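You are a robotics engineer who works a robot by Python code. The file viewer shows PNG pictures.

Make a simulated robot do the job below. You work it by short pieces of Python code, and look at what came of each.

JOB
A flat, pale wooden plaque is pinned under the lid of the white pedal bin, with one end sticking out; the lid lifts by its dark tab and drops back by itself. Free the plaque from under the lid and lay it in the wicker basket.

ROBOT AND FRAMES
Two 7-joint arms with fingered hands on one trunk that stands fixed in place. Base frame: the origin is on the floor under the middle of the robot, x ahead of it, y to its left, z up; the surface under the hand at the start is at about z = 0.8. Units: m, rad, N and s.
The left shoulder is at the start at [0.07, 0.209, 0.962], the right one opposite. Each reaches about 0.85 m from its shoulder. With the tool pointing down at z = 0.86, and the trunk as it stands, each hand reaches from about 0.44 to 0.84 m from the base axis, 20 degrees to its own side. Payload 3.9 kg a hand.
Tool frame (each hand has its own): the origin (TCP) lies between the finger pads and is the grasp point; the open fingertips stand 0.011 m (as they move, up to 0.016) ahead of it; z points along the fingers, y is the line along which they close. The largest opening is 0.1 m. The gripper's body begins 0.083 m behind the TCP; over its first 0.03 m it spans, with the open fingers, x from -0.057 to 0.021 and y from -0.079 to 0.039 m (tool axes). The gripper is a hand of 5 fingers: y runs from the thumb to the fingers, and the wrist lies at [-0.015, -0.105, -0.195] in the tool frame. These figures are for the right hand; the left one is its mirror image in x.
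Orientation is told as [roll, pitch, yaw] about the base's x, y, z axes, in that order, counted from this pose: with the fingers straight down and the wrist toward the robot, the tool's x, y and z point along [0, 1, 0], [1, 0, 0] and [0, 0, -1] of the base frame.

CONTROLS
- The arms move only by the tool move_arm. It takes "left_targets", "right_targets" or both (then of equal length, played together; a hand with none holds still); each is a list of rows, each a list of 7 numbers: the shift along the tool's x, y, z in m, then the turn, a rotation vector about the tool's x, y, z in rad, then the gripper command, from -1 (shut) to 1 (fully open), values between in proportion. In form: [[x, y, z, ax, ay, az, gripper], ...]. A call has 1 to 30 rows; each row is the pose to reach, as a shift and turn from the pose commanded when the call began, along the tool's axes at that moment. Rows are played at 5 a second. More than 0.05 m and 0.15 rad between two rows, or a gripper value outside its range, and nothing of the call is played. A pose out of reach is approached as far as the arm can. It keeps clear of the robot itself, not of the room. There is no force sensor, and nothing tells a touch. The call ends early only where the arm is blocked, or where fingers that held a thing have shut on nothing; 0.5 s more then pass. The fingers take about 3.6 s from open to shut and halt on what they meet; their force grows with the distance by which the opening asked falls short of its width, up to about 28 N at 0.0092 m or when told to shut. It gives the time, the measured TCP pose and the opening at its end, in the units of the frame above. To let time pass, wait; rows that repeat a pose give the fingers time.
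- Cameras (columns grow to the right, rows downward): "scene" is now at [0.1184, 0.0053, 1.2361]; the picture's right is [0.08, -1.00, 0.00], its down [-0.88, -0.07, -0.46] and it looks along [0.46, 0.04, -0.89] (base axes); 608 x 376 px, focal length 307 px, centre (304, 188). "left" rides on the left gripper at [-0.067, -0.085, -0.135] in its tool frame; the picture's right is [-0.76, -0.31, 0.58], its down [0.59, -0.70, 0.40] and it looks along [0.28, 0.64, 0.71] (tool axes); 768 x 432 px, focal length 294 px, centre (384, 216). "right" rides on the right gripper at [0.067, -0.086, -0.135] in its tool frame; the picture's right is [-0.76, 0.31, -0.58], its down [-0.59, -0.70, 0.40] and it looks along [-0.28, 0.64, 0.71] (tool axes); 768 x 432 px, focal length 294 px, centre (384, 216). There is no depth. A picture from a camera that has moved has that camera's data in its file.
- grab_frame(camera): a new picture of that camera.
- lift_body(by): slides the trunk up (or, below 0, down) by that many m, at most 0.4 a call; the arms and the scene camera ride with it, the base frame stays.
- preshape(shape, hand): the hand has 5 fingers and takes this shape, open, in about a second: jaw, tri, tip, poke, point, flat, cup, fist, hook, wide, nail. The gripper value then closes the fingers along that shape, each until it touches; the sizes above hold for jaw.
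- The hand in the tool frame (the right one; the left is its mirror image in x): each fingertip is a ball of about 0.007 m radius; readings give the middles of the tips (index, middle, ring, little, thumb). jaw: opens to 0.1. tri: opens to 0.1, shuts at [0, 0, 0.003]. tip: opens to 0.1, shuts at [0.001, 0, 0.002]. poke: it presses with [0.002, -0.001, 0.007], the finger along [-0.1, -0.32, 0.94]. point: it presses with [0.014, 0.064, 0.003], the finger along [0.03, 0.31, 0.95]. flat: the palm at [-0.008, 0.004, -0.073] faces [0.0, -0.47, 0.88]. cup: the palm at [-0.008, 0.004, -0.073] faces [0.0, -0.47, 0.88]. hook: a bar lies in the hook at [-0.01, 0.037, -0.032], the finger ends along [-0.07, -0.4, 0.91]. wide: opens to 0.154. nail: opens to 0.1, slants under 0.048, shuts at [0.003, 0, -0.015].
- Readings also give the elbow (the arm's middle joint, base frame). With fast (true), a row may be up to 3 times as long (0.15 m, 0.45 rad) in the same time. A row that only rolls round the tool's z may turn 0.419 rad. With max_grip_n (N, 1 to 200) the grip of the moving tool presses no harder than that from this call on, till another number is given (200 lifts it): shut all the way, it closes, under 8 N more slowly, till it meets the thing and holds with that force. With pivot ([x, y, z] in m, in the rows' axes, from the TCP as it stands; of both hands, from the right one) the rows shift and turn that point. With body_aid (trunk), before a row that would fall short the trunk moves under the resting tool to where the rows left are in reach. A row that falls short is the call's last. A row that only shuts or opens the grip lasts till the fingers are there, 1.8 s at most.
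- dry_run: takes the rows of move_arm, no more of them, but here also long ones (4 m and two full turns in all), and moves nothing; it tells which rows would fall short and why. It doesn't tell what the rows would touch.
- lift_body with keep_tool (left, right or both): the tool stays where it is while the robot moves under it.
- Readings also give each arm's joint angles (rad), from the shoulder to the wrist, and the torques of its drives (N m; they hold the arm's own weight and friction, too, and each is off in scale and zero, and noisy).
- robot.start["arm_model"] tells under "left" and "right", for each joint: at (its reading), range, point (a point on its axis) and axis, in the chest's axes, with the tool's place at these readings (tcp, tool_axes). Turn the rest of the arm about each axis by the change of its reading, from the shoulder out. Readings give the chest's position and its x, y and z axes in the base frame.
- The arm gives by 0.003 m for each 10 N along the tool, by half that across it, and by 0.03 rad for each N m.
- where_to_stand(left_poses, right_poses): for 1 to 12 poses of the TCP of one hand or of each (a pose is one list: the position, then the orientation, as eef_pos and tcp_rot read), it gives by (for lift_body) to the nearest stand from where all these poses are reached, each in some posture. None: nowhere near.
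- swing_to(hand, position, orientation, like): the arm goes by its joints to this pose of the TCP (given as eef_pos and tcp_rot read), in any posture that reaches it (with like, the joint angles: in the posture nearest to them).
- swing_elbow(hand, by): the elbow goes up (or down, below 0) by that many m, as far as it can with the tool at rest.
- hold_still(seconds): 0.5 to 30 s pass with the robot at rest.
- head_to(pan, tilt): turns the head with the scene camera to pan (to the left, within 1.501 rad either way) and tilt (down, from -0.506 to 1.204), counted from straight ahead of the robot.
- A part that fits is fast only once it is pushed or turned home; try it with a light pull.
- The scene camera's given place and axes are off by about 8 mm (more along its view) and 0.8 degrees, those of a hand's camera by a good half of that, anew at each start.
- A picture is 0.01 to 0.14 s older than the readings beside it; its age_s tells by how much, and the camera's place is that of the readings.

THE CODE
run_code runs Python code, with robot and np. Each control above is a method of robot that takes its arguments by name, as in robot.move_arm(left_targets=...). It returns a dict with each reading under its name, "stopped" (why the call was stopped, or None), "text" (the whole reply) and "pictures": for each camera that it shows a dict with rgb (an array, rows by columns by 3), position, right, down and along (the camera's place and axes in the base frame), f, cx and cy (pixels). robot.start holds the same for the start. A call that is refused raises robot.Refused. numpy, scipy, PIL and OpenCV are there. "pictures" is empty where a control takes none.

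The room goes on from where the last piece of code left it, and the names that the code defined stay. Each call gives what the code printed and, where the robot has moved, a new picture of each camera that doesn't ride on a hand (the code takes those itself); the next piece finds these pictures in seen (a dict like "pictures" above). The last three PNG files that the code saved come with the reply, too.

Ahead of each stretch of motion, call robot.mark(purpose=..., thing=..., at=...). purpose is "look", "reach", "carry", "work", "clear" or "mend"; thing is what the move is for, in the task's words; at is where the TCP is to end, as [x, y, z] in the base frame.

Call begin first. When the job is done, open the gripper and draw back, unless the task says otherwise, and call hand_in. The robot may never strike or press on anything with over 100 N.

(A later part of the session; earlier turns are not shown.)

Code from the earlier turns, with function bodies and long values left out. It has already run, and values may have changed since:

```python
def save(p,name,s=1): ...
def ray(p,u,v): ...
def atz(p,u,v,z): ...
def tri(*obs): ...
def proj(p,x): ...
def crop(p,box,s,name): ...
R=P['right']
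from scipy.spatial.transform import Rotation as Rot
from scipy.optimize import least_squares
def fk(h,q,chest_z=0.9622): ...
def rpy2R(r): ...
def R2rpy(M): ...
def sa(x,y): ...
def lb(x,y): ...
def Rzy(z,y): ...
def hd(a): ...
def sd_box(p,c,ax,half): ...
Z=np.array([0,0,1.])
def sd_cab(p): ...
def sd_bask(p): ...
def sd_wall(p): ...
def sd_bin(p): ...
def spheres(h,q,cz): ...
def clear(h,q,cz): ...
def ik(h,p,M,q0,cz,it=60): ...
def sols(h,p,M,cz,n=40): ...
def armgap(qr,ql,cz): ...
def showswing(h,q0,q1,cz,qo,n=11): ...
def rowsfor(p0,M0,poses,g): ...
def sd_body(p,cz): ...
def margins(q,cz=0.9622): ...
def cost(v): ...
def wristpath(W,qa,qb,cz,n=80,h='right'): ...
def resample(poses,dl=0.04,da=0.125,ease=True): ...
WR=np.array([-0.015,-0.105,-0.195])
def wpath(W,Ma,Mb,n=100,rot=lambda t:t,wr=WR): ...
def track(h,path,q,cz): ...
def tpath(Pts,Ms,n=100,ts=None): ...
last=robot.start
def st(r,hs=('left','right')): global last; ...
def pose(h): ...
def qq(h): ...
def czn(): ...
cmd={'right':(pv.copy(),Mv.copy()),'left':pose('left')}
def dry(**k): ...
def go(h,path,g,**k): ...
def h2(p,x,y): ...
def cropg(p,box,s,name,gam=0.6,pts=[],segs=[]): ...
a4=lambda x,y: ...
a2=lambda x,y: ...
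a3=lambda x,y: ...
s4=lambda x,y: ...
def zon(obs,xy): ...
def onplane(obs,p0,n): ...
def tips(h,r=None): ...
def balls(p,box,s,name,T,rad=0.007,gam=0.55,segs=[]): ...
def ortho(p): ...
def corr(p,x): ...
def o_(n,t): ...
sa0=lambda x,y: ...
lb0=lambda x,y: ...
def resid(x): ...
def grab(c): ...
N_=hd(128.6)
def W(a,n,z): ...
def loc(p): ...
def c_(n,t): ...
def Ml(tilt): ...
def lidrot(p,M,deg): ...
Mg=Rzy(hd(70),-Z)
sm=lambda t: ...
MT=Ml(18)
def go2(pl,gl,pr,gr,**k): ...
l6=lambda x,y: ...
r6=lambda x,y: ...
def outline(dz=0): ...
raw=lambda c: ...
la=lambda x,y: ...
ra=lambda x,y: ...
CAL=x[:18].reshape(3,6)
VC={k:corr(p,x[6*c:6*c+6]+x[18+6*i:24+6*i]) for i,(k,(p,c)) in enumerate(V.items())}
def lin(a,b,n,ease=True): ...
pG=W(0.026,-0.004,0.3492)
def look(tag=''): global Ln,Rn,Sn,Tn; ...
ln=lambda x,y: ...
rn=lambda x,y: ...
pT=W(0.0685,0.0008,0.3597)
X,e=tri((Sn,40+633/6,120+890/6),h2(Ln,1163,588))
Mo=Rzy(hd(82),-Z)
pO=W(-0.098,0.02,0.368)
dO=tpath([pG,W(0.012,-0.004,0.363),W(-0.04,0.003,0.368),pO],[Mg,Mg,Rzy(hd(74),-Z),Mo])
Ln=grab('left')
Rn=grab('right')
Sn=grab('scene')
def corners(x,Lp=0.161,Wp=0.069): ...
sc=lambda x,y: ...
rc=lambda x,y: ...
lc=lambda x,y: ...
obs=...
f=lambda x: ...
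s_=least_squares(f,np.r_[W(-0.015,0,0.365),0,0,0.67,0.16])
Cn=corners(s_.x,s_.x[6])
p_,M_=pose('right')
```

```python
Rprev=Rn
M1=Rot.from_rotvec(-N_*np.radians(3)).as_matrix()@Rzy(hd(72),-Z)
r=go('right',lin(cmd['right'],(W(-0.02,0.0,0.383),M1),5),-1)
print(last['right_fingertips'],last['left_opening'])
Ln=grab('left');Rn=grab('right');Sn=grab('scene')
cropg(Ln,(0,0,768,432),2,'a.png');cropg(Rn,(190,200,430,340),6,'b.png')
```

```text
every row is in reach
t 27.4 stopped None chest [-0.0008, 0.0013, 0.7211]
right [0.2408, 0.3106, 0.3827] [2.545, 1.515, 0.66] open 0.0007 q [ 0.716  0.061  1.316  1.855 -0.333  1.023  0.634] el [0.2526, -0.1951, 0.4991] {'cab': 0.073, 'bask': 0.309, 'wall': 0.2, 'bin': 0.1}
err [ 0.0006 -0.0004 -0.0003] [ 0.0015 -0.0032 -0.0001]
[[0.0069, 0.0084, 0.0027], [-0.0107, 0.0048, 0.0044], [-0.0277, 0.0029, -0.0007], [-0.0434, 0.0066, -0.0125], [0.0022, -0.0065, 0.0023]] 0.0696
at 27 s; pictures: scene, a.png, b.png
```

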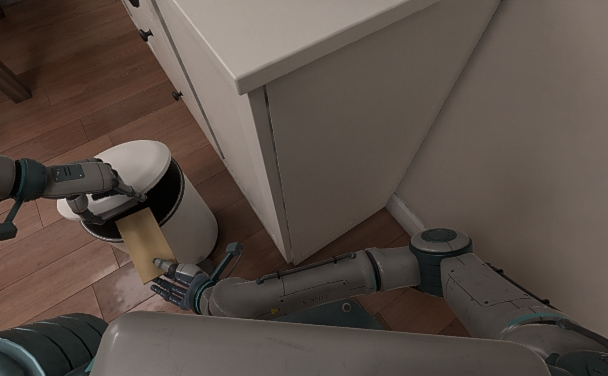

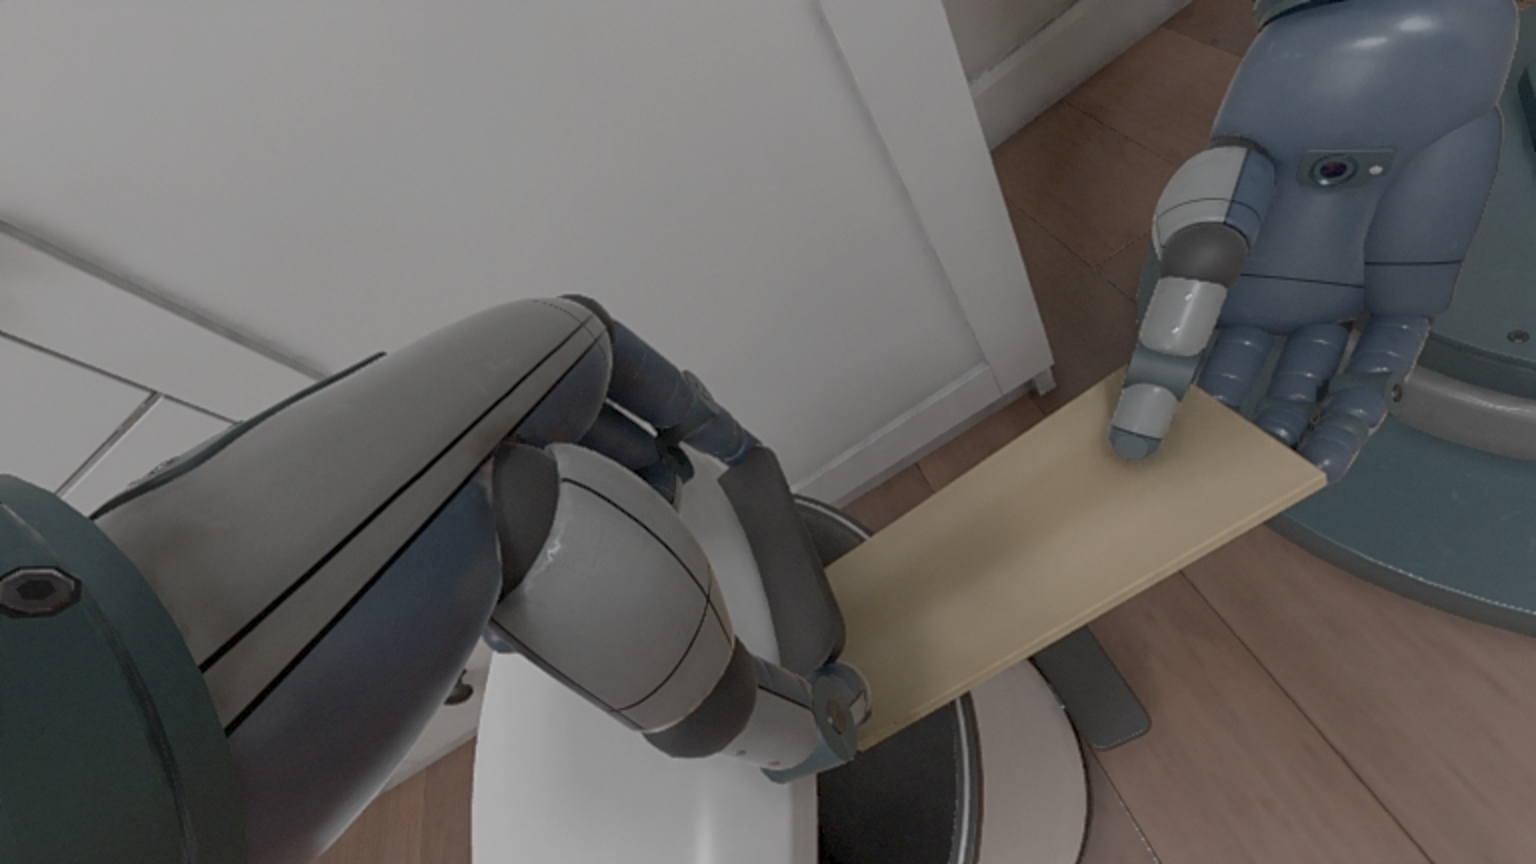

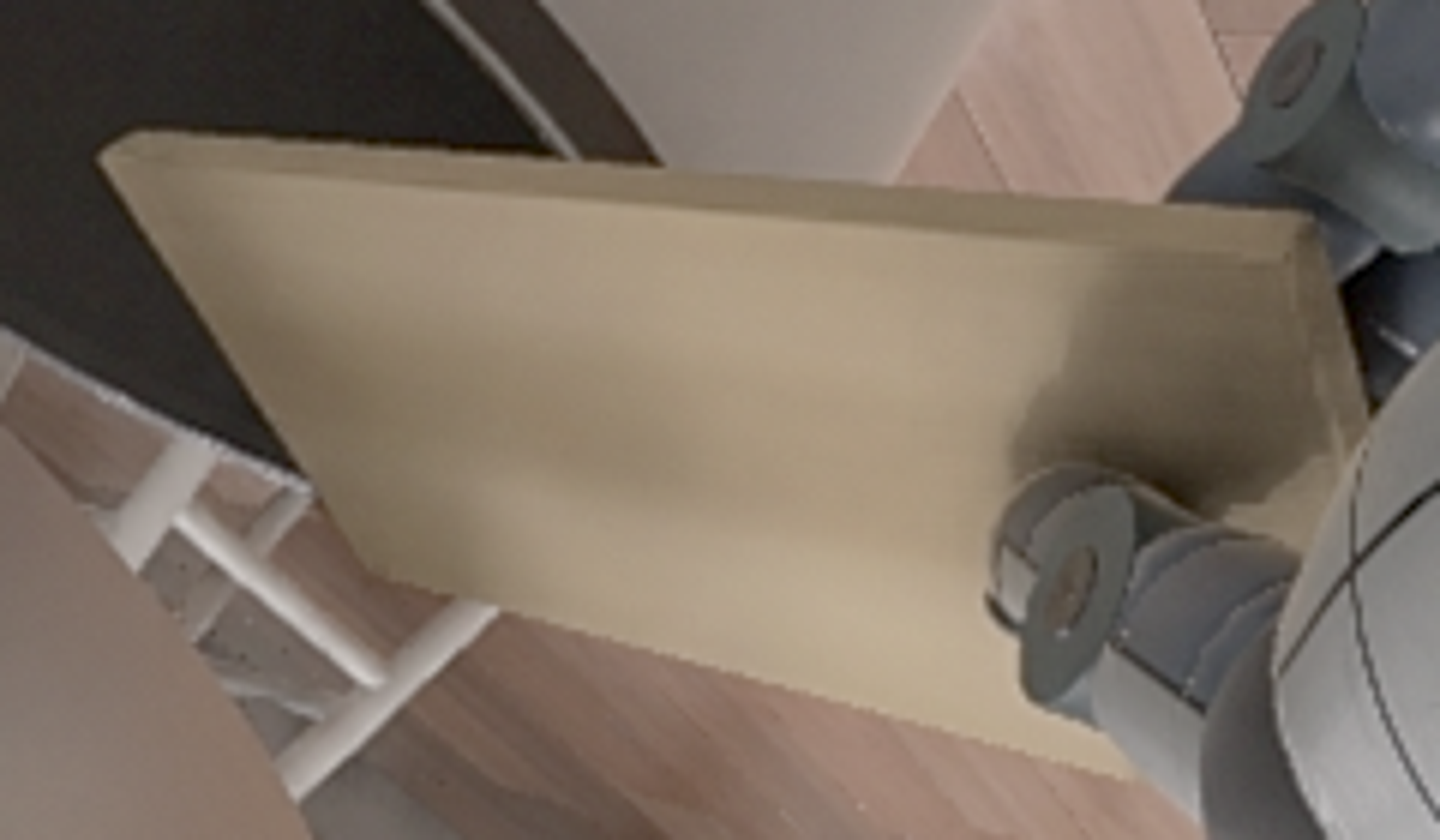

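```python
Mo=Rot.from_rotvec(-N_*np.radians(3)).as_matrix()@Rzy(hd(84),-Z);pO=W(-0.102,0.022,0.378)
pa=lin(cmd['right'],(pO,Mo),7)
r=go('right',pa,-1)
p_,M_=pose('right');PT={k:(v) for k,v in dict(nR=[0.0138,0.0,-0.0363],nL=[-0.0437,-0.013,0.0003],fR=[0.0962,0.0145,0.0979],fL=[0.0387,0.0015,0.1344]).items()}
cs_=loc(p_+np.array(list(PT.values()))@M_.T);print(cs_,last['right_fingertips'])
if r and not r['stopped'] and cs_[:,0].max()<0.042:
    robot.mark(purpose='work',thing='lid of the pedal bin, lowered by its dark tab',at=[float(v) for v in lidrot(pT,MT,-1.2)[0]])
    r=go('left',[lidrot(pT,MT,d) for d in [20.5,17.5,14,10.5,7,4,1.7,0,-1.2]],0.15,max_grip_n=16)
    print(loc(tips('left')))
Ln=grab('left');Rn=grab('right');Sn=grab('scene')
cropg(Ln,(0,0,768,432),2,'a.png');cropg(Rn,(0,0,768,432),2,'b.png')
```

```text
every row is in reach
t 29.2 stopped None chest [-0.0008, 0.0013, 0.7211]
right [0.1631, 0.2768, 0.378] [2.33, 1.516, 0.654] open 0.0008 q [ 0.749  0.159  1.185  2.025 -0.314  0.956  0.585] el [0.2628, -0.2307, 0.5001] {'cab': 0.094, 'bask': 0.313, 'wall': 0.175, 'bin': 0.179}
err [ 0.0007 -0.0002  0.    ] [ 0.0007 -0.0026 -0.0005]
[[-0.1172 -0.0141  0.3772]
 [-0.1331  0.0523  0.3893]
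 [ 0.0363  0.0235  0.371 ]
 [ 0.0203  0.0899  0.3831]] [[0.0082, 0.0089, 0.0033], [-0.008, 0.005, 0.0035], [-0.0264, 0.0031, -0.0013], [-0.0434, 0.0066, -0.0125], [0.0022, -0.0065, 0.0023]]
every row is in reach
t 31.4 stopped None chest [-0.001, 0.0013, 0.7211]
left [0.3081, 0.3669, 0.3552] [0.334, 0.002, -0.9] open 0.0695 q [1.765 2.358 0.822 2.323 1.279 0.707 1.782] el [-0.1126, 0.4281, 0.6664] {'cab': 0.161, 'bask': 0.354, 'wall': 0.584, 'bin': -0.024}
err [-0.0007  0.0002  0.0008] [ 0.0009  0.0021 -0.0029]
[[ 0.0682 -0.039   0.3519]
 [ 0.0594  0.0162  0.4044]
 [ 0.0717  0.0202  0.4151]
 [ 0.0781  0.0177  0.4257]
 [ 0.0663  0.0433  0.3517]]
at 31 s; pictures: scene, a.png, b.png
```

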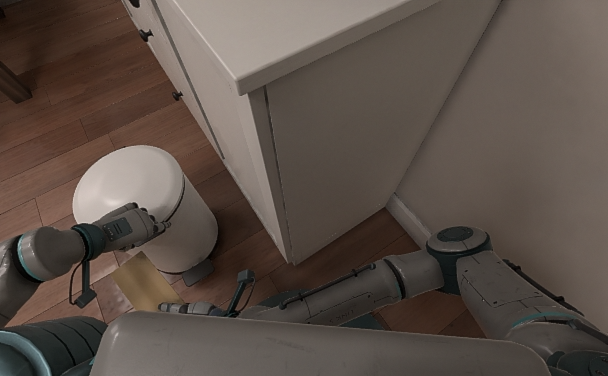

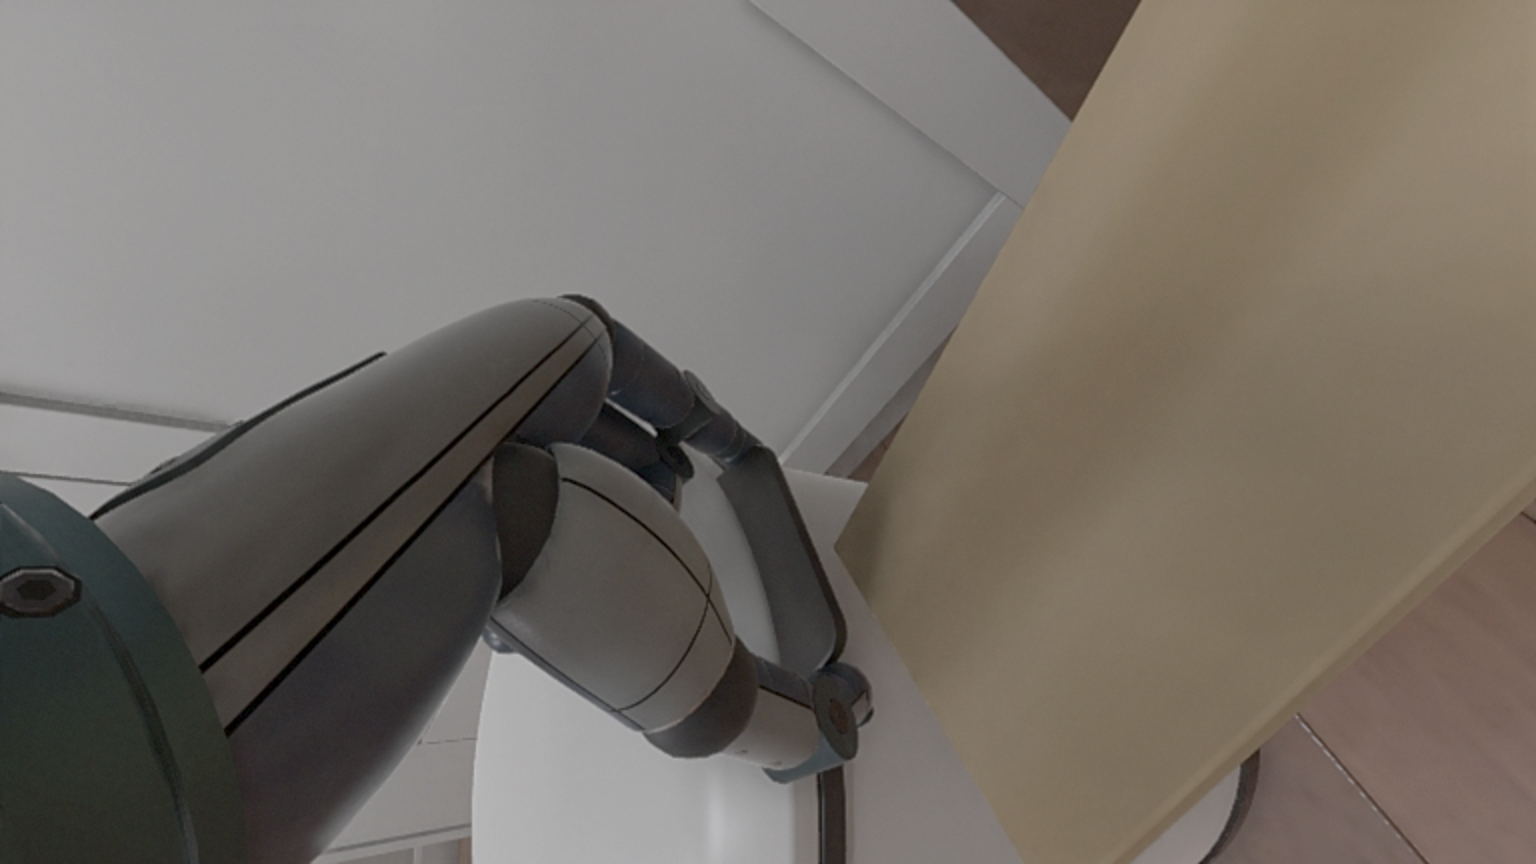

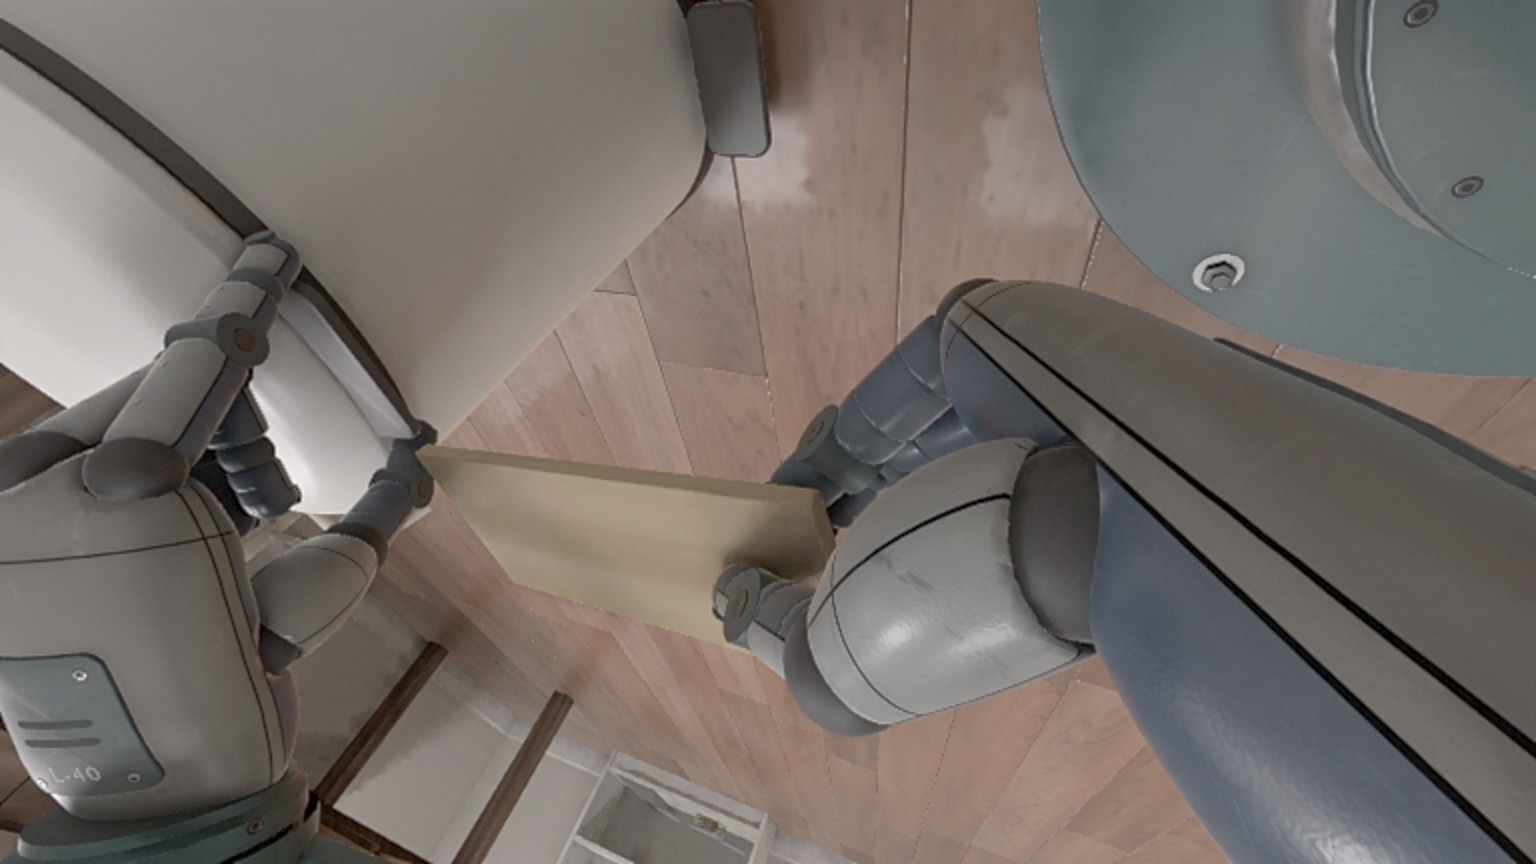

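```python
print(last['right_fingertips'],last['right_opening'])
Rc=corr(R,CAL[2]);Sc=VC['S'];Lc=VC['L']
rimobs=[h2(Rc,*p) for p in [(10,271),(200,270),(400,268),(600,268),(700,266),(790,330),(868,495)]]+[(Sc,180+x/6,y/6) for x,y in [(275,10),(190,140),(130,235),(200,368),(500,432),(850,502),(1060,420),(1130,200),(1185,20)]]
def rr(xy,c,ang,hl,hw,rad=0.025):
    d=np.abs((xy-c)@np.array([hd(ang)[:2],hd(ang+90)[:2]]).T)-[hl-rad,hw-rad]
    return np.linalg.norm(np.maximum(d,0),axis=-1)+np.minimum(d.max(axis=-1),0)-rad
rimobs+=[h2(Lc,*p) for p in [(1485,20),(1510,120)]]
s_=least_squares(lambda x:[rr(atz(*o,x[5])[:2],x[:2],x[2],x[3],x[4]) for o in rimobs],[0.62,0.045,-12,0.16,0.12,0.935]);print(s_.x,s_.fun)
BK=s_.x
print('bottom',tri(h2(Sc,449,216),h2(VC['R1'],924,142)),atz(*h2(Sc,672,265),0.803),atz(*h2(VC['R1'],1405,125),0.803))
print('inner floor',tri((Sc,180+640/6,25/6),h2(Rc,676,385)))
print('cab',tri((Sc,269.5,199),h2(VC['S4'],474,160)))
for z in [0.805,0.812]: print([((atz(*h2(Rc,*p),z)[:2]-BK[:2])@np.array([hd(BK[2])[:2],hd(BK[2]+90)[:2]]).T) for p in [(80,480),(676,385),(770,620),(140,860),(380,430)]])
def bk(s,l,z): return np.r_[BK[:2],z]+hd(BK[2])*s+hd(BK[2]+90)*l
def rect(hl,hw,z): 
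    c=[bk(hl,hw,z),bk(-hl,hw,z),bk(-hl,-hw,z),bk(hl,-hw,z)];o=[]
    for a,b in zip(c,c[1:]+c[:1]):
        o+=[(a+(b-a)*t,a+(b-a)*(t+0.1)) for t in np.arange(0,1,0.1)]
    return o
sg=rect(BK[3],BK[4],BK[5])+rect(0.15,0.105,0.805)
cropg(Rc,(0,0,768,432),2,'a.png',0.8,segs=[s for s in sg if (s[0]-Rc['position'])@Rc['along']>0.05]);cropg(Sc,(150,0,480,220),4,'b.png',0.8,segs=sg)
```

```text
[[0.0052, 0.0072, 0.0026], [-0.0074, 0.0049, 0.0041], [-0.0264, 0.0031, -0.0013], [-0.0434, 0.0066, -0.0125], [-0.0007, -0.0079, 0.0021]] 0.0004
[  0.6243   0.0522 -12.1647   0.174    0.1199   0.9239] [-0.0008 -0.0008 -0.0003 -0.0008  0.0003  0.001  -0.001   0.0016  0.0008
 -0.0003  0.0001  0.0005 -0.0006 -0.0003  0.0002  0.0001 -0.      0.0004]
bottom (array([0.4926, 0.1879, 0.8008]), [array([-0.2,  0.3]), array([ 0.3, -0.6])]) [ 0.4502 -0.0178  0.803 ] [ 0.4455 -0.0166  0.803 ]
inner floor (array([0.7981, 0.1065, 0.8084]), [array([-0.9, -0.3]), array([0.6, 1.3])])
cab (array([0.315 , 0.0815, 0.8027]), [array([-0.5,  0.1]), array([ 0.8, -0.2])])
[array([-0.1541,  0.0967]), array([0.161 , 0.0934]), array([ 0.1533, -0.1002]), array([-0.1606, -0.0598]), array([-0.0418,  0.0968])]
[array([-0.1532,  0.0938]), array([0.1557, 0.0905]), array([ 0.1482, -0.0992]), array([-0.1597, -0.0597]), array([-0.0431,  0.0939])]
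at 31 s; pictures: a.png, b.png
```

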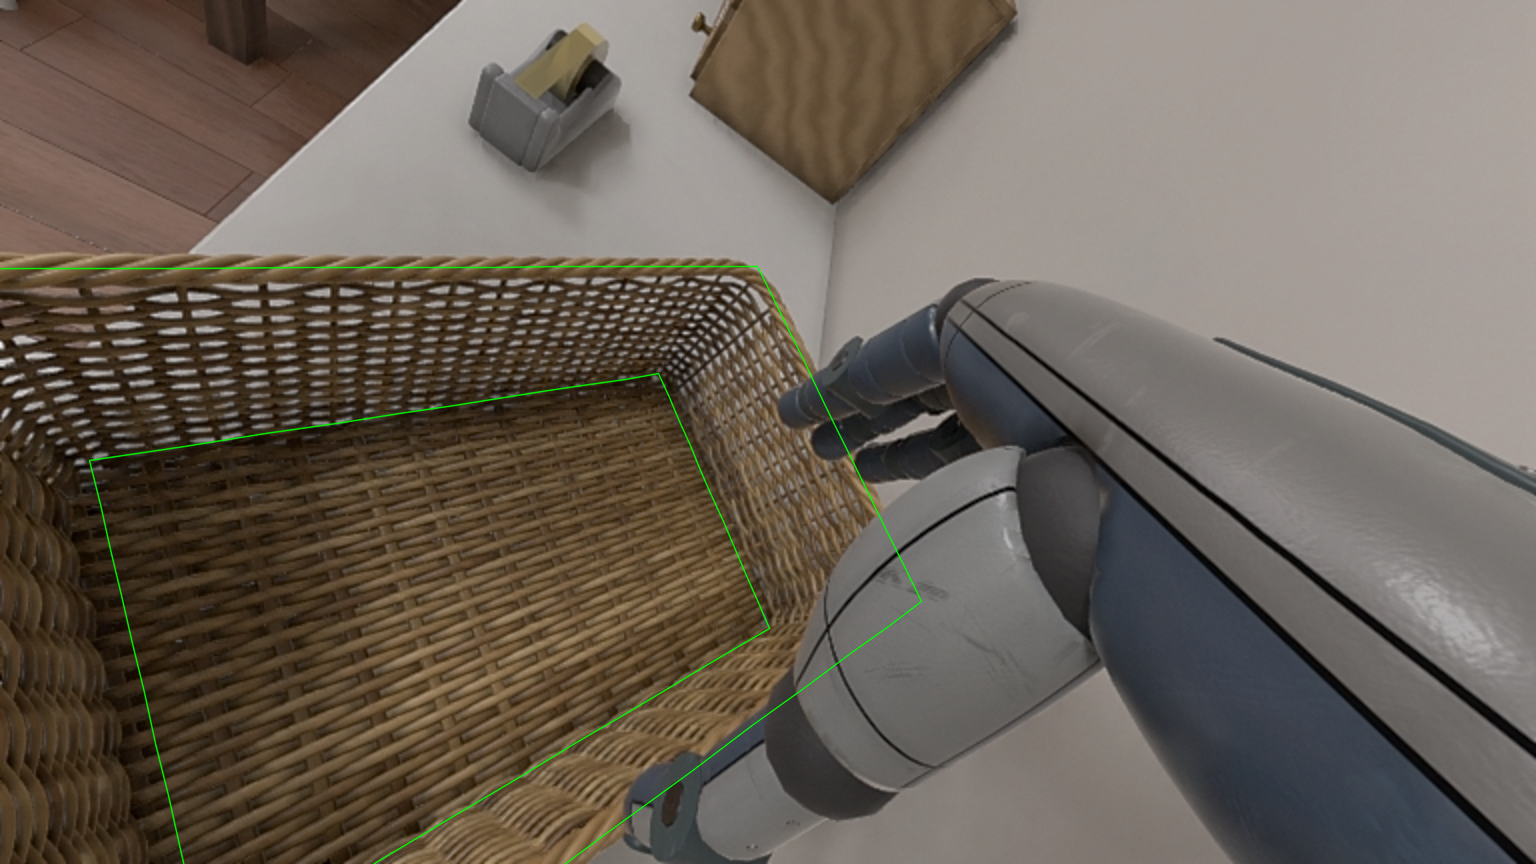

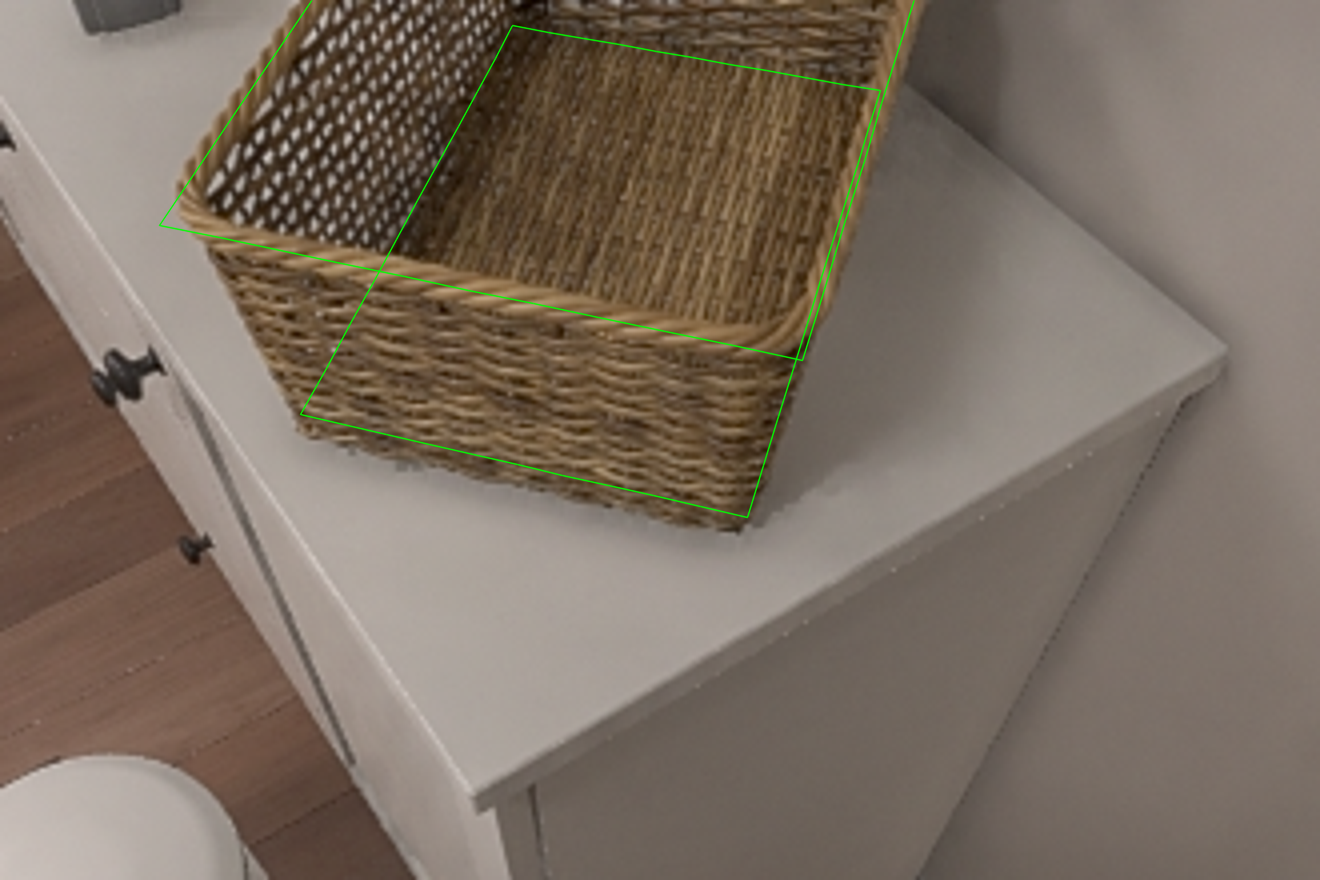

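```python
CC=np.array([0.315,0.0815,0]);BAX=np.array([hd(BK[2]),hd(BK[2]+90),Z]).T
def sd_bask(p):
    z=p[...,2];t=np.clip((z-0.8)/0.124,0,1)
    d=np.abs(((p-np.r_[BK[:2],0])@BAX)[...,:2])-np.stack([0.16+0.014*t-0.025,0.103+0.017*t-0.025],-1)
    d=np.linalg.norm(np.maximum(d,0),axis=-1)+np.minimum(d.max(axis=-1),0)-0.025
    return np.hypot(d,np.maximum(z-0.924,0)+np.minimum(z-0.8,0))-0.007
def fitplaque(Rp,o,extra=[]):
    obs=[(k,h2(Rp,*v)) for k,v in o.items()]+extra
    p_,M_=pose('right');c={k:p_+M_@np.array(v) for k,v in PT.items()}
    d=c['fR']-c['nR'];w=c['nL']-c['nR'];Rm=Rzy(np.cross(d,w),w)
    f=lambda x:np.r_[np.concatenate([np.array(proj(o[0],corners(x,0.159)[k]))-o[1:] for k,o in obs]),((x[:3]-p_)@Rot.from_rotvec(x[3:]).as_matrix()[:,2]-0.0025)/0.0007]
    s=least_squares(f,np.r_[(c['nR']+c['nL'])/2,Rot.from_matrix(Rm).as_rotvec()]);print(s.fun.round(1))
    return {k:(v-p_)@M_ for k,v in corners(s.x,0.159).items()}
PT=fitplaque(Rn,dict(fR=(417,457),fL=(514,582),nR=(812,505)),[('fR',h2(Ln,834,545))]);print(PT)
def plframe():
    d=PT['fR']-PT['nR'];w=PT['nL']-PT['nR'];return Rzy(np.cross(d,w),w)
def toolfor(head,pitch,roll=0): return Rot.from_euler('ZYX',[head,pitch,roll],degrees=True).as_matrix()@plframe().T
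def plpts(p,M):
    return np.array([p+M@(PT['nR']+a*(PT['fR']-PT['nR'])+b*(PT['nL']-PT['nR'])-plframe()[:,2]*0.0053) for a in np.linspace(0,1,6) for b in (0,0.5,1)])
czB=czn()+0.4
for head,pitch,s,l in [(-20,25,-0.005,0.02),(-12,30,-0.01,0.01),(-25,30,-0.01,0.025)]:
    M=toolfor(head,pitch);p=bk(s,l,0.9);p[2]+=0.808-plpts(p,M)[:,2].min()
    print(head,pitch,p,'z',M[:,2],'x',M[:,0],'wrist',p+M@WR,'pl',sd_bask(plpts(p,M)).min())
    for q in sols('right',p,M,czB,14): print('  ',q.round(2),fk('right',q,czB)[2][3].round(2),clear('right',q,czB))
```

```text
[-0.1 -1.6  1.  -0.   1.5 -0.3 -1.1  1.3  1.5]
{'nR': array([ 0.0099, -0.0029, -0.0372]), 'nL': array([-0.0475, -0.0118,  0.0001]), 'fR': array([0.094 , 0.0151, 0.0966]), 'fL': array([0.0366, 0.0061, 0.1338])}
-20 25 [0.6236 0.0728 0.8656] z [ 0.9112  0.243  -0.3327] x [ 0.2333 -0.9699 -0.0693] wrist [0.4781 0.0415 1.0303] pl 0.03496165336925797
   [ 1.72  0.23  1.15  1.56 -1.73 -1.06 -1.5 ] [ 0.36 -0.25  1.15] {'cab': 0.015, 'bask': 0.032, 'wall': 0.096, 'bin': 0.498}
   [ 2.3  -0.39  0.39  1.56 -0.98 -0.2  -1.8 ] [ 0.28 -0.09  1.27] {'cab': 0.015, 'bask': 0.032, 'wall': 0.172, 'bin': 0.498}
   [0.96 0.22 2.02 1.56 0.05 1.66 0.4 ] [ 0.31 -0.25  0.97] {'cab': 0.015, 'bask': 0.031, 'wall': 0.126, 'bin': 0.498}
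   [1.1  0.28 1.85 1.56 0.21 1.56 0.55] [ 0.33 -0.26  1.  ] {'cab': 0.015, 'bask': 0.032, 'wall': 0.105, 'bin': 0.498}
   [1.87 0.15 0.97 1.56 1.02 0.89 1.2 ] [ 0.35 -0.23  1.19] {'cab': 0.015, 'bask': 0.032, 'wall': 0.116, 'bin': 0.498}
   [1.92 0.11 0.91 1.56 1.08 0.83 1.24] [ 0.35 -0.22  1.2 ] {'cab': 0.015, 'bask': 0.032, 'wall': 0.124, 'bin': 0.498}
-12 30 [0.6166 0.0641 0.8758] z [ 0.8373  0.3741 -0.3988] x [ 0.3581 -0.9263 -0.117 ] wrist [0.4914 0.0098 1.0508] pl 0.0457105858138045
   [ 0.79  0.17  2.3   1.6  -2.03 -1.81 -2.  ] [ 0.29 -0.24  0.93] {'cab': 0.031, 'bask': 0.039, 'wall': 0.145, 'bin': 0.518}
   [ 2.34 -0.31  0.36  1.6   0.07 -0.2  -2.99] [ 0.28 -0.11  1.29] {'cab': 0.03, 'bask': 0.04, 'wall': 0.145, 'bin': 0.518}
   [ 2.36 -0.37  0.32  1.6   0.44 -0.22  2.99] [ 0.28 -0.1   1.29] {'cab': 0.03, 'bask': 0.04, 'wall': 0.145, 'bin': 0.518}
   [ 2.36 -0.37  0.32  1.6   0.44 -0.22  2.99] [ 0.28 -0.1   1.29] {'cab': 0.03, 'bask': 0.04, 'wall': 0.145, 'bin': 0.518}
   [ 0.79  0.16  2.3   1.6  -0.02  1.81  0.01] [ 0.29 -0.23  0.93] {'cab': 0.03, 'bask': 0.039, 'wall': 0.145, 'bin': 0.518}
   [1.06 0.33 1.97 1.6  0.35 1.58 0.31] [ 0.32 -0.28  0.99] {'cab': 0.03, 'bask': 0.04, 'wall': 0.096, 'bin': 0.518}
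   [1.58 0.38 1.37 1.6  0.89 1.14 0.72] [ 0.35 -0.29  1.12] {'cab': 0.03, 'bask': 0.04, 'wall': 0.07, 'bin': 0.518}
   [ 2.3  -0.21  0.44  1.6   2.53  0.23  0.52] [ 0.3  -0.14  1.29] {'cab': 0.03, 'bask': 0.04, 'wall': 0.145, 'bin': 0.518}
   [ 2.37 -0.39  0.3   1.6  -2.72  0.23 -0.34] [ 0.27 -0.09  1.29] {'cab': 0.03, 'bask': 0.04, 'wall': 0.145, 'bin': 0.518}
-25 30 [0.6198 0.0788 0.8758] z [ 0.9     0.1761 -0.3988] x [ 0.1405 -0.9831 -0.117 ] wrist [0.4855 0.054  1.0508] pl 0.03769484519806393
   [ 0.91  0.12  2.15  1.51 -2.07 -1.82 -1.67] [ 0.31 -0.22  0.96] {'cab': 0.03, 'bask': 0.034, 'wall': 0.15, 'bin': 0.506}
   [ 1.09  0.21  1.93  1.51 -1.93 -1.68 -1.58] [ 0.33 -0.24  1.  ] {'cab': 0.03, 'bask': 0.036, 'wall': 0.118, 'bin': 0.506}
   [ 1.74  0.2   1.18  1.51 -1.57 -1.11 -1.47] [ 0.36 -0.24  1.16] {'cab': 0.03, 'bask': 0.036, 'wall': 0.104, 'bin': 0.506}
   [ 2.29 -0.34  0.46  1.51 -0.72 -0.35 -1.93] [ 0.29 -0.1   1.28] {'cab': 0.03, 'bask': 0.036, 'wall': 0.18, 'bin': 0.506}
   [ 2.32 -0.39  0.41  1.51 -0.53 -0.31 -2.08] [ 0.28 -0.09  1.28] {'cab': 0.03, 'bask': 0.036, 'wall': 0.18, 'bin': 0.506}
   [ 0.6  -0.2   2.56  1.51 -0.61  1.96 -0.11] [ 0.25 -0.14  0.9 ] {'cab': 0.03, 'bask': 0.016, 'wall': 0.18, 'bin': 0.506}
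   [ 0.66 -0.11  2.47  1.51 -0.49  1.95 -0.01] [ 0.26 -0.16  0.91] {'cab': 0.031, 'bask': 0.016, 'wall': 0.18, 'bin': 0.506}
   [ 0.72 -0.04  2.38  1.51 -0.37  1.93  0.08] [ 0.28 -0.18  0.92] {'cab': 0.031, 'bask': 0.019, 'wall': 0.18, 'bin': 0.506}
   [1.87 0.13 1.02 1.51 1.14 0.96 1.16] [ 0.35 -0.22  1.19] {'cab': 0.03, 'bask': 0.036, 'wall': 0.12, 'bin': 0.505}
   [ 2.32 -0.39  0.41  1.51  2.46  0.31  0.9 ] [ 0.28 -0.09  1.28] {'cab': 0.03, 'bask': 0.036, 'wall': 0.18, 'bin': 0.506}
at 31 s; pictures: none, as the robot has not moved
```

```python
p0,M0=cmd['left']
pe=np.array([0.27,0.60,0.49]);Me=Rzy(-Z,hd(-35))
dd=tpath([p0,lidrot(pT,MT,7)[0],W(0.085,0.045,0.45),pe],[M0,lidrot(pT,MT,7)[1],Ml(4),Me])
pa=[(p0,M0)]+resample(dd,0.03,0.1)
for (p,M),(q,e) in zip(pa,track('left',pa,qq('left'),czn())): print(loc(p).round(3),q.round(2),round(e,4))
robot.mark(purpose='clear',thing='dark tab of the lid',at=[float(v) for v in pe])
r=go('left',pa,[0.78]+list(np.linspace(0.8,1,len(pa)-1)),max_grip_n=22)
print(last['right_fingertips'],last['right_opening'])
Rn=grab('right');cropg(Rn,(0,0,768,432),2,'b.png')
```

```text
[0.068 0.001 0.354] [1.76 2.36 0.83 2.33 1.28 0.71 1.78] 0.0
[ 0.069 -0.     0.368] [1.76 2.34 0.89 2.33 1.33 0.8  1.79] 0.0
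[0.072 0.002 0.394] [1.75 2.3  1.01 2.31 1.41 0.95 1.78] 0.0
[0.076 0.014 0.42 ] [1.73 2.31 1.12 2.29 1.48 1.09 1.73] 0.0
[0.081 0.034 0.441] [1.72 2.32 1.22 2.24 1.55 1.22 1.65] 0.0
[0.09  0.057 0.458] [1.71 2.33 1.29 2.19 1.58 1.32 1.6 ] 0.0
[0.101 0.081 0.471] [1.7  2.34 1.35 2.12 1.6  1.38 1.56] 0.0
[0.115 0.106 0.48 ] [1.7  2.33 1.38 2.04 1.62 1.43 1.53] 0.0
[0.13  0.131 0.485] [1.69 2.31 1.41 1.95 1.63 1.47 1.5 ] 0.0
[0.147 0.155 0.488] [1.69 2.28 1.42 1.85 1.64 1.5  1.46] 0.0
[0.164 0.18  0.489] [1.69 2.24 1.43 1.73 1.65 1.53 1.43] 0.0
[0.177 0.198 0.49 ] [1.68 2.21 1.43 1.64 1.66 1.56 1.4 ] 0.0
[0.184 0.207 0.49 ] [1.68 2.19 1.44 1.59 1.66 1.57 1.38] 0.0
every row is in reach
t 35.1 stopped None chest [-0.0009, 0.0014, 0.7217]
left [0.2703, 0.6028, 0.4885] [0.005, 0.001, -0.607] open 0.0996 q [1.71  2.187 1.421 1.585 1.641 1.576 1.381] el [-0.071, 0.4611, 0.6979] {'cab': 0.22, 'bask': 0.36, 'wall': 0.63, 'bin': 0.12}
err [ 0.0003  0.0028 -0.0015] [ 0.0047 -0.002   0.0039]
[[0.0046, 0.0077, 0.0025], [-0.0089, 0.0056, 0.0042], [-0.0264, 0.0031, -0.0013], [-0.0434, 0.0066, -0.0125], [-0.0007, -0.0079, 0.0021]] 0.0003
at 35 s; pictures: scene, b.png
```

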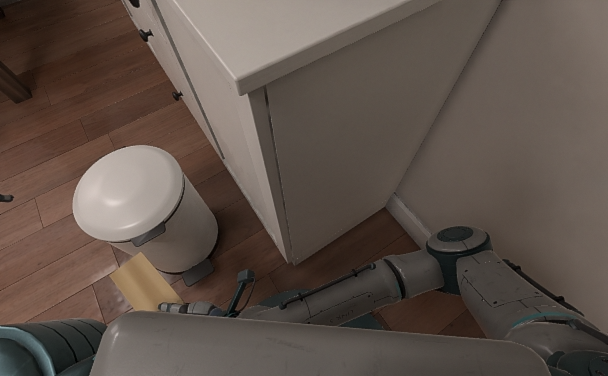

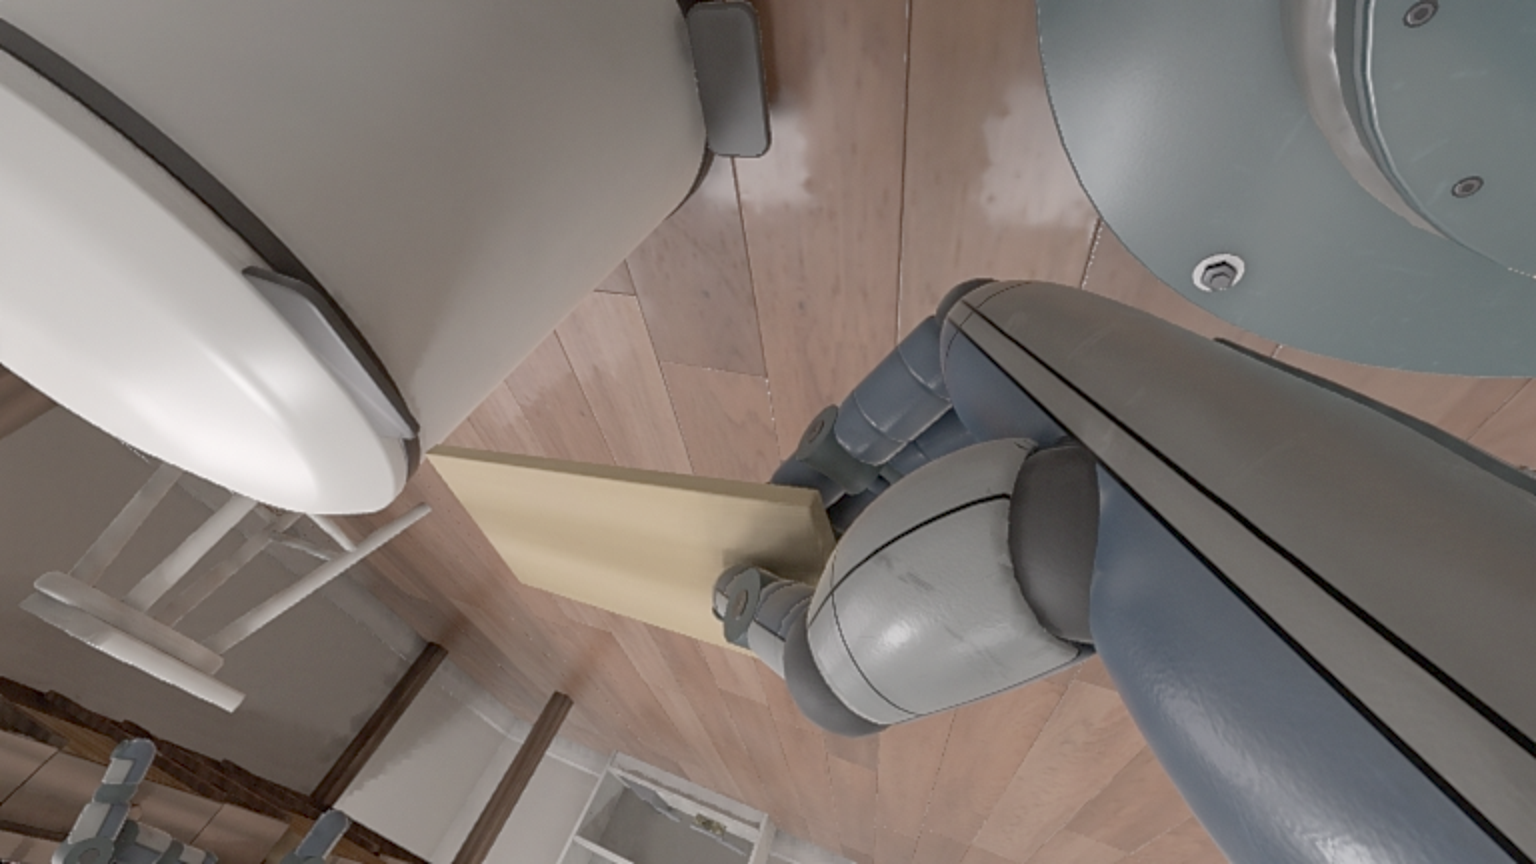

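```python
print([clear('right',qq('right'),z) for z in [0.85,1.0,1.06,1.12]])
robot.mark(purpose='carry',thing='wooden plaque, to the wicker basket',at=[0.62,0.07,0.87])
r=robot.lift_body(by=0.4);st(r)
for h in cmd: cmd[h]=(cmd[h][0]+Z*0.4,cmd[h][1])
print(last['right_fingertips'])
Rn=grab('right');cropg(Rn,(0,0,768,432),2,'b.png')
p0,M0=cmd['right'];F0=M0@plframe();print(Rot.from_matrix(F0).as_euler('ZYX',degrees=True))
Mpl=toolfor(-18,27);pAb=bk(-0.008,0.018,0.95)
dd=tpath([p0,[0.255,0.272,0.88],[0.39,0.225,0.995],[0.53,0.125,1.03],bk(-0.022,0.02,0.995),pAb],[M0,toolfor(45,3,4),toolfor(24,6,2),toolfor(-3,16),toolfor(-16,25),Mpl])
pa=resample(dd,0.032,0.085);print(len(pa))
for (p,M),(q,e) in zip(pa,track('right',pa,qq('right'),czn())):
    pts=fk('right',q,czn())[2];pl=plpts(p,M)
    print(p.round(2),q.round(2),round(e,3),'el',pts[3].round(2),'wr',pts[5].round(2),list(clear('right',q,czn()).values())[:3],'pl',round(sd_bask(pl).min(),3),round(sd_cab(pl).min(),3))
dry(right_targets=rowsfor(*cmd['right'],pa,-1))
```

```text
[{'cab': 0.085, 'bask': 0.26, 'wall': 0.175, 'bin': 0.193}, {'cab': 0.085, 'bask': 0.198, 'wall': 0.175, 'bin': 0.279}, {'cab': 0.085, 'bask': 0.191, 'wall': 0.175, 'bin': 0.325}, {'cab': 0.099, 'bask': 0.181, 'wall': 0.175, 'bin': 0.375}]
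t 40.3 stopped None chest [-0.0004, 0.0002, 1.1223]
left [0.2694, 0.6024, 0.889] [0.005, 0.001, -0.607] open 0.0996 q [1.686 2.185 1.429 1.585 1.658 1.564 1.381] el [-0.0713, 0.4599, 1.102] {'cab': 0.369, 'bask': 0.385, 'wall': 0.63, 'bin': 0.512}
right [0.1621, 0.2764, 0.7775] [2.326, 1.519, 0.647] open 0.0003 q [ 0.737  0.162  1.192  2.021 -0.312  0.955  0.571] el [0.2527, -0.227, 0.9035] {'cab': 0.101, 'bask': 0.183, 'wall': 0.176, 'bin': 0.377}
[[0.0046, 0.0077, 0.0025], [-0.0118, 0.0049, 0.0029], [-0.0264, 0.0031, -0.0013], [-0.0434, 0.0066, -0.0125], [-0.0007, -0.0079, 0.0021]]
[51.7961  3.5569  6.8135]
23
[0.17 0.28 0.79] [ 0.77  0.16  1.21  2.04 -0.28  0.98  0.56] 0.0 el [ 0.26 -0.23  0.91] wr [0.13 0.08 0.89] [0.101, 0.173, 0.172] pl 0.278 0.209
[0.19 0.28 0.81] [ 0.83  0.16  1.26  2.09 -0.23  1.04  0.54] 0.0 el [ 0.28 -0.23  0.92] wr [0.15 0.08 0.91] [0.106, 0.157, 0.163] pl 0.257 0.196
[0.21 0.28 0.84] [ 0.89  0.16  1.3   2.12 -0.17  1.09  0.52] 0.0 el [ 0.29 -0.23  0.93] wr [0.16 0.08 0.94] [0.116, 0.141, 0.156] pl 0.235 0.186
[0.23 0.27 0.86] [ 0.94  0.17  1.35  2.15 -0.12  1.13  0.49] 0.0 el [ 0.3  -0.23  0.95] wr [0.17 0.09 0.96] [0.127, 0.129, 0.148] pl 0.212 0.178
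[0.26 0.27 0.88] [ 1.    0.17  1.4   2.17 -0.05  1.17  0.48] 0.0 el [ 0.31 -0.23  0.96] wr [0.19 0.09 0.98] [0.123, 0.121, 0.14] pl 0.188 0.173
[0.28 0.27 0.9 ] [ 1.04  0.17  1.46  2.18 -0.02  1.25  0.47] 0.0 el [ 0.32 -0.23  0.97] wr [0.2  0.09 1.  ] [0.125, 0.117, 0.136] pl 0.161 0.169
[0.3  0.26 0.92] [1.09 0.17 1.51 2.19 0.02 1.32 0.47] 0.0 el [ 0.33 -0.23  0.99] wr [0.21 0.09 1.03] [0.125, 0.115, 0.131] pl 0.134 0.161
[0.32 0.26 0.94] [1.14 0.17 1.57 2.19 0.06 1.38 0.47] 0.0 el [ 0.33 -0.23  1.  ] wr [0.22 0.09 1.05] [0.125, 0.116, 0.126] pl 0.107 0.158
[0.34 0.25 0.96] [1.18 0.18 1.62 2.18 0.1  1.44 0.46] 0.0 el [ 0.34 -0.23  1.01] wr [0.24 0.09 1.07] [0.127, 0.12, 0.121] pl 0.086 0.16
[0.37 0.24 0.98] [1.22 0.19 1.67 2.18 0.14 1.49 0.45] 0.0 el [ 0.34 -0.24  1.03] wr [0.25 0.08 1.09] [0.131, 0.102, 0.115] pl 0.07 0.167
[0.39 0.23 0.99] [1.26 0.21 1.71 2.16 0.17 1.53 0.44] 0.0 el [ 0.35 -0.24  1.04] wr [0.27 0.08 1.11] [0.137, 0.084, 0.109] pl 0.063 0.178
[0.41 0.21 1.01] [1.29 0.23 1.75 2.14 0.21 1.59 0.45] 0.0 el [ 0.35 -0.25  1.05] wr [0.28 0.08 1.12] [0.144, 0.07, 0.104] pl 0.063 0.186
[0.43 0.2  1.02] [1.32 0.24 1.78 2.11 0.24 1.64 0.45] 0.0 el [ 0.35 -0.25  1.06] wr [0.29 0.07 1.14] [0.151, 0.059, 0.099] pl 0.063 0.192
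[0.45 0.18 1.02] [1.35 0.26 1.81 2.08 0.27 1.69 0.45] 0.0 el [ 0.35 -0.26  1.07] wr [0.31 0.07 1.15] [0.159, 0.05, 0.095] pl 0.065 0.196
[0.48 0.16 1.03] [1.37 0.28 1.83 2.04 0.29 1.72 0.44] 0.0 el [ 0.35 -0.26  1.07] wr [0.33 0.06 1.16] [0.165, 0.043, 0.09] pl 0.067 0.197
[0.5  0.15 1.03] [1.39 0.3  1.85 2.   0.31 1.75 0.44] 0.0 el [ 0.35 -0.27  1.08] wr [0.35 0.06 1.17] [0.169, 0.04, 0.086] pl 0.067 0.196
[0.53 0.13 1.03] [1.4  0.31 1.86 1.94 0.33 1.77 0.43] 0.0 el [ 0.35 -0.27  1.08] wr [0.37 0.05 1.17] [0.171, 0.04, 0.083] pl 0.062 0.193
[0.55 0.11 1.03] [1.4  0.32 1.88 1.87 0.36 1.78 0.42] 0.0 el [ 0.35 -0.27  1.08] wr [0.4  0.05 1.18] [0.17, 0.046, 0.081] pl 0.058 0.184
[0.58 0.09 1.02] [1.39 0.33 1.9  1.8  0.38 1.77 0.41] 0.0 el [ 0.35 -0.28  1.08] wr [0.43 0.04 1.17] [0.166, 0.055, 0.08] pl 0.057 0.172
[0.6  0.08 1.01] [1.37 0.32 1.9  1.72 0.39 1.77 0.42] 0.0 el [ 0.35 -0.27  1.08] wr [0.45 0.04 1.17] [0.155, 0.063, 0.082] pl 0.059 0.153
[0.61 0.07 0.98] [1.34 0.31 1.9  1.65 0.39 1.74 0.43] 0.0 el [ 0.35 -0.27  1.07] wr [0.47 0.03 1.15] [0.134, 0.064, 0.085] pl 0.062 0.125
[0.62 0.07 0.96] [1.3  0.3  1.89 1.62 0.38 1.71 0.45] 0.0 el [ 0.35 -0.27  1.06] wr [0.48 0.03 1.13] [0.113, 0.062, 0.087] pl 0.054 0.101
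[0.62 0.07 0.95] [1.28 0.3  1.89 1.61 0.37 1.69 0.46] 0.0 el [ 0.34 -0.27  1.05] wr [0.48 0.03 1.12] [0.102, 0.057, 0.089] pl 0.05 0.088
right hand would fall short: row 3, 4, 5, 6, 7, 8, 9, 10, 11, 12, 13, 14, 15, 16, 17, 18, 19, 20, 21, 22, 23 (row 3: the arm would meet the robot's body; short by 0.021 m and 0.017 rad; another posture of the arm reaches the last pose; with body_aid the robot looks for a place from which the rows are in reach)
at 40 s; pictures: scene, b.png
```

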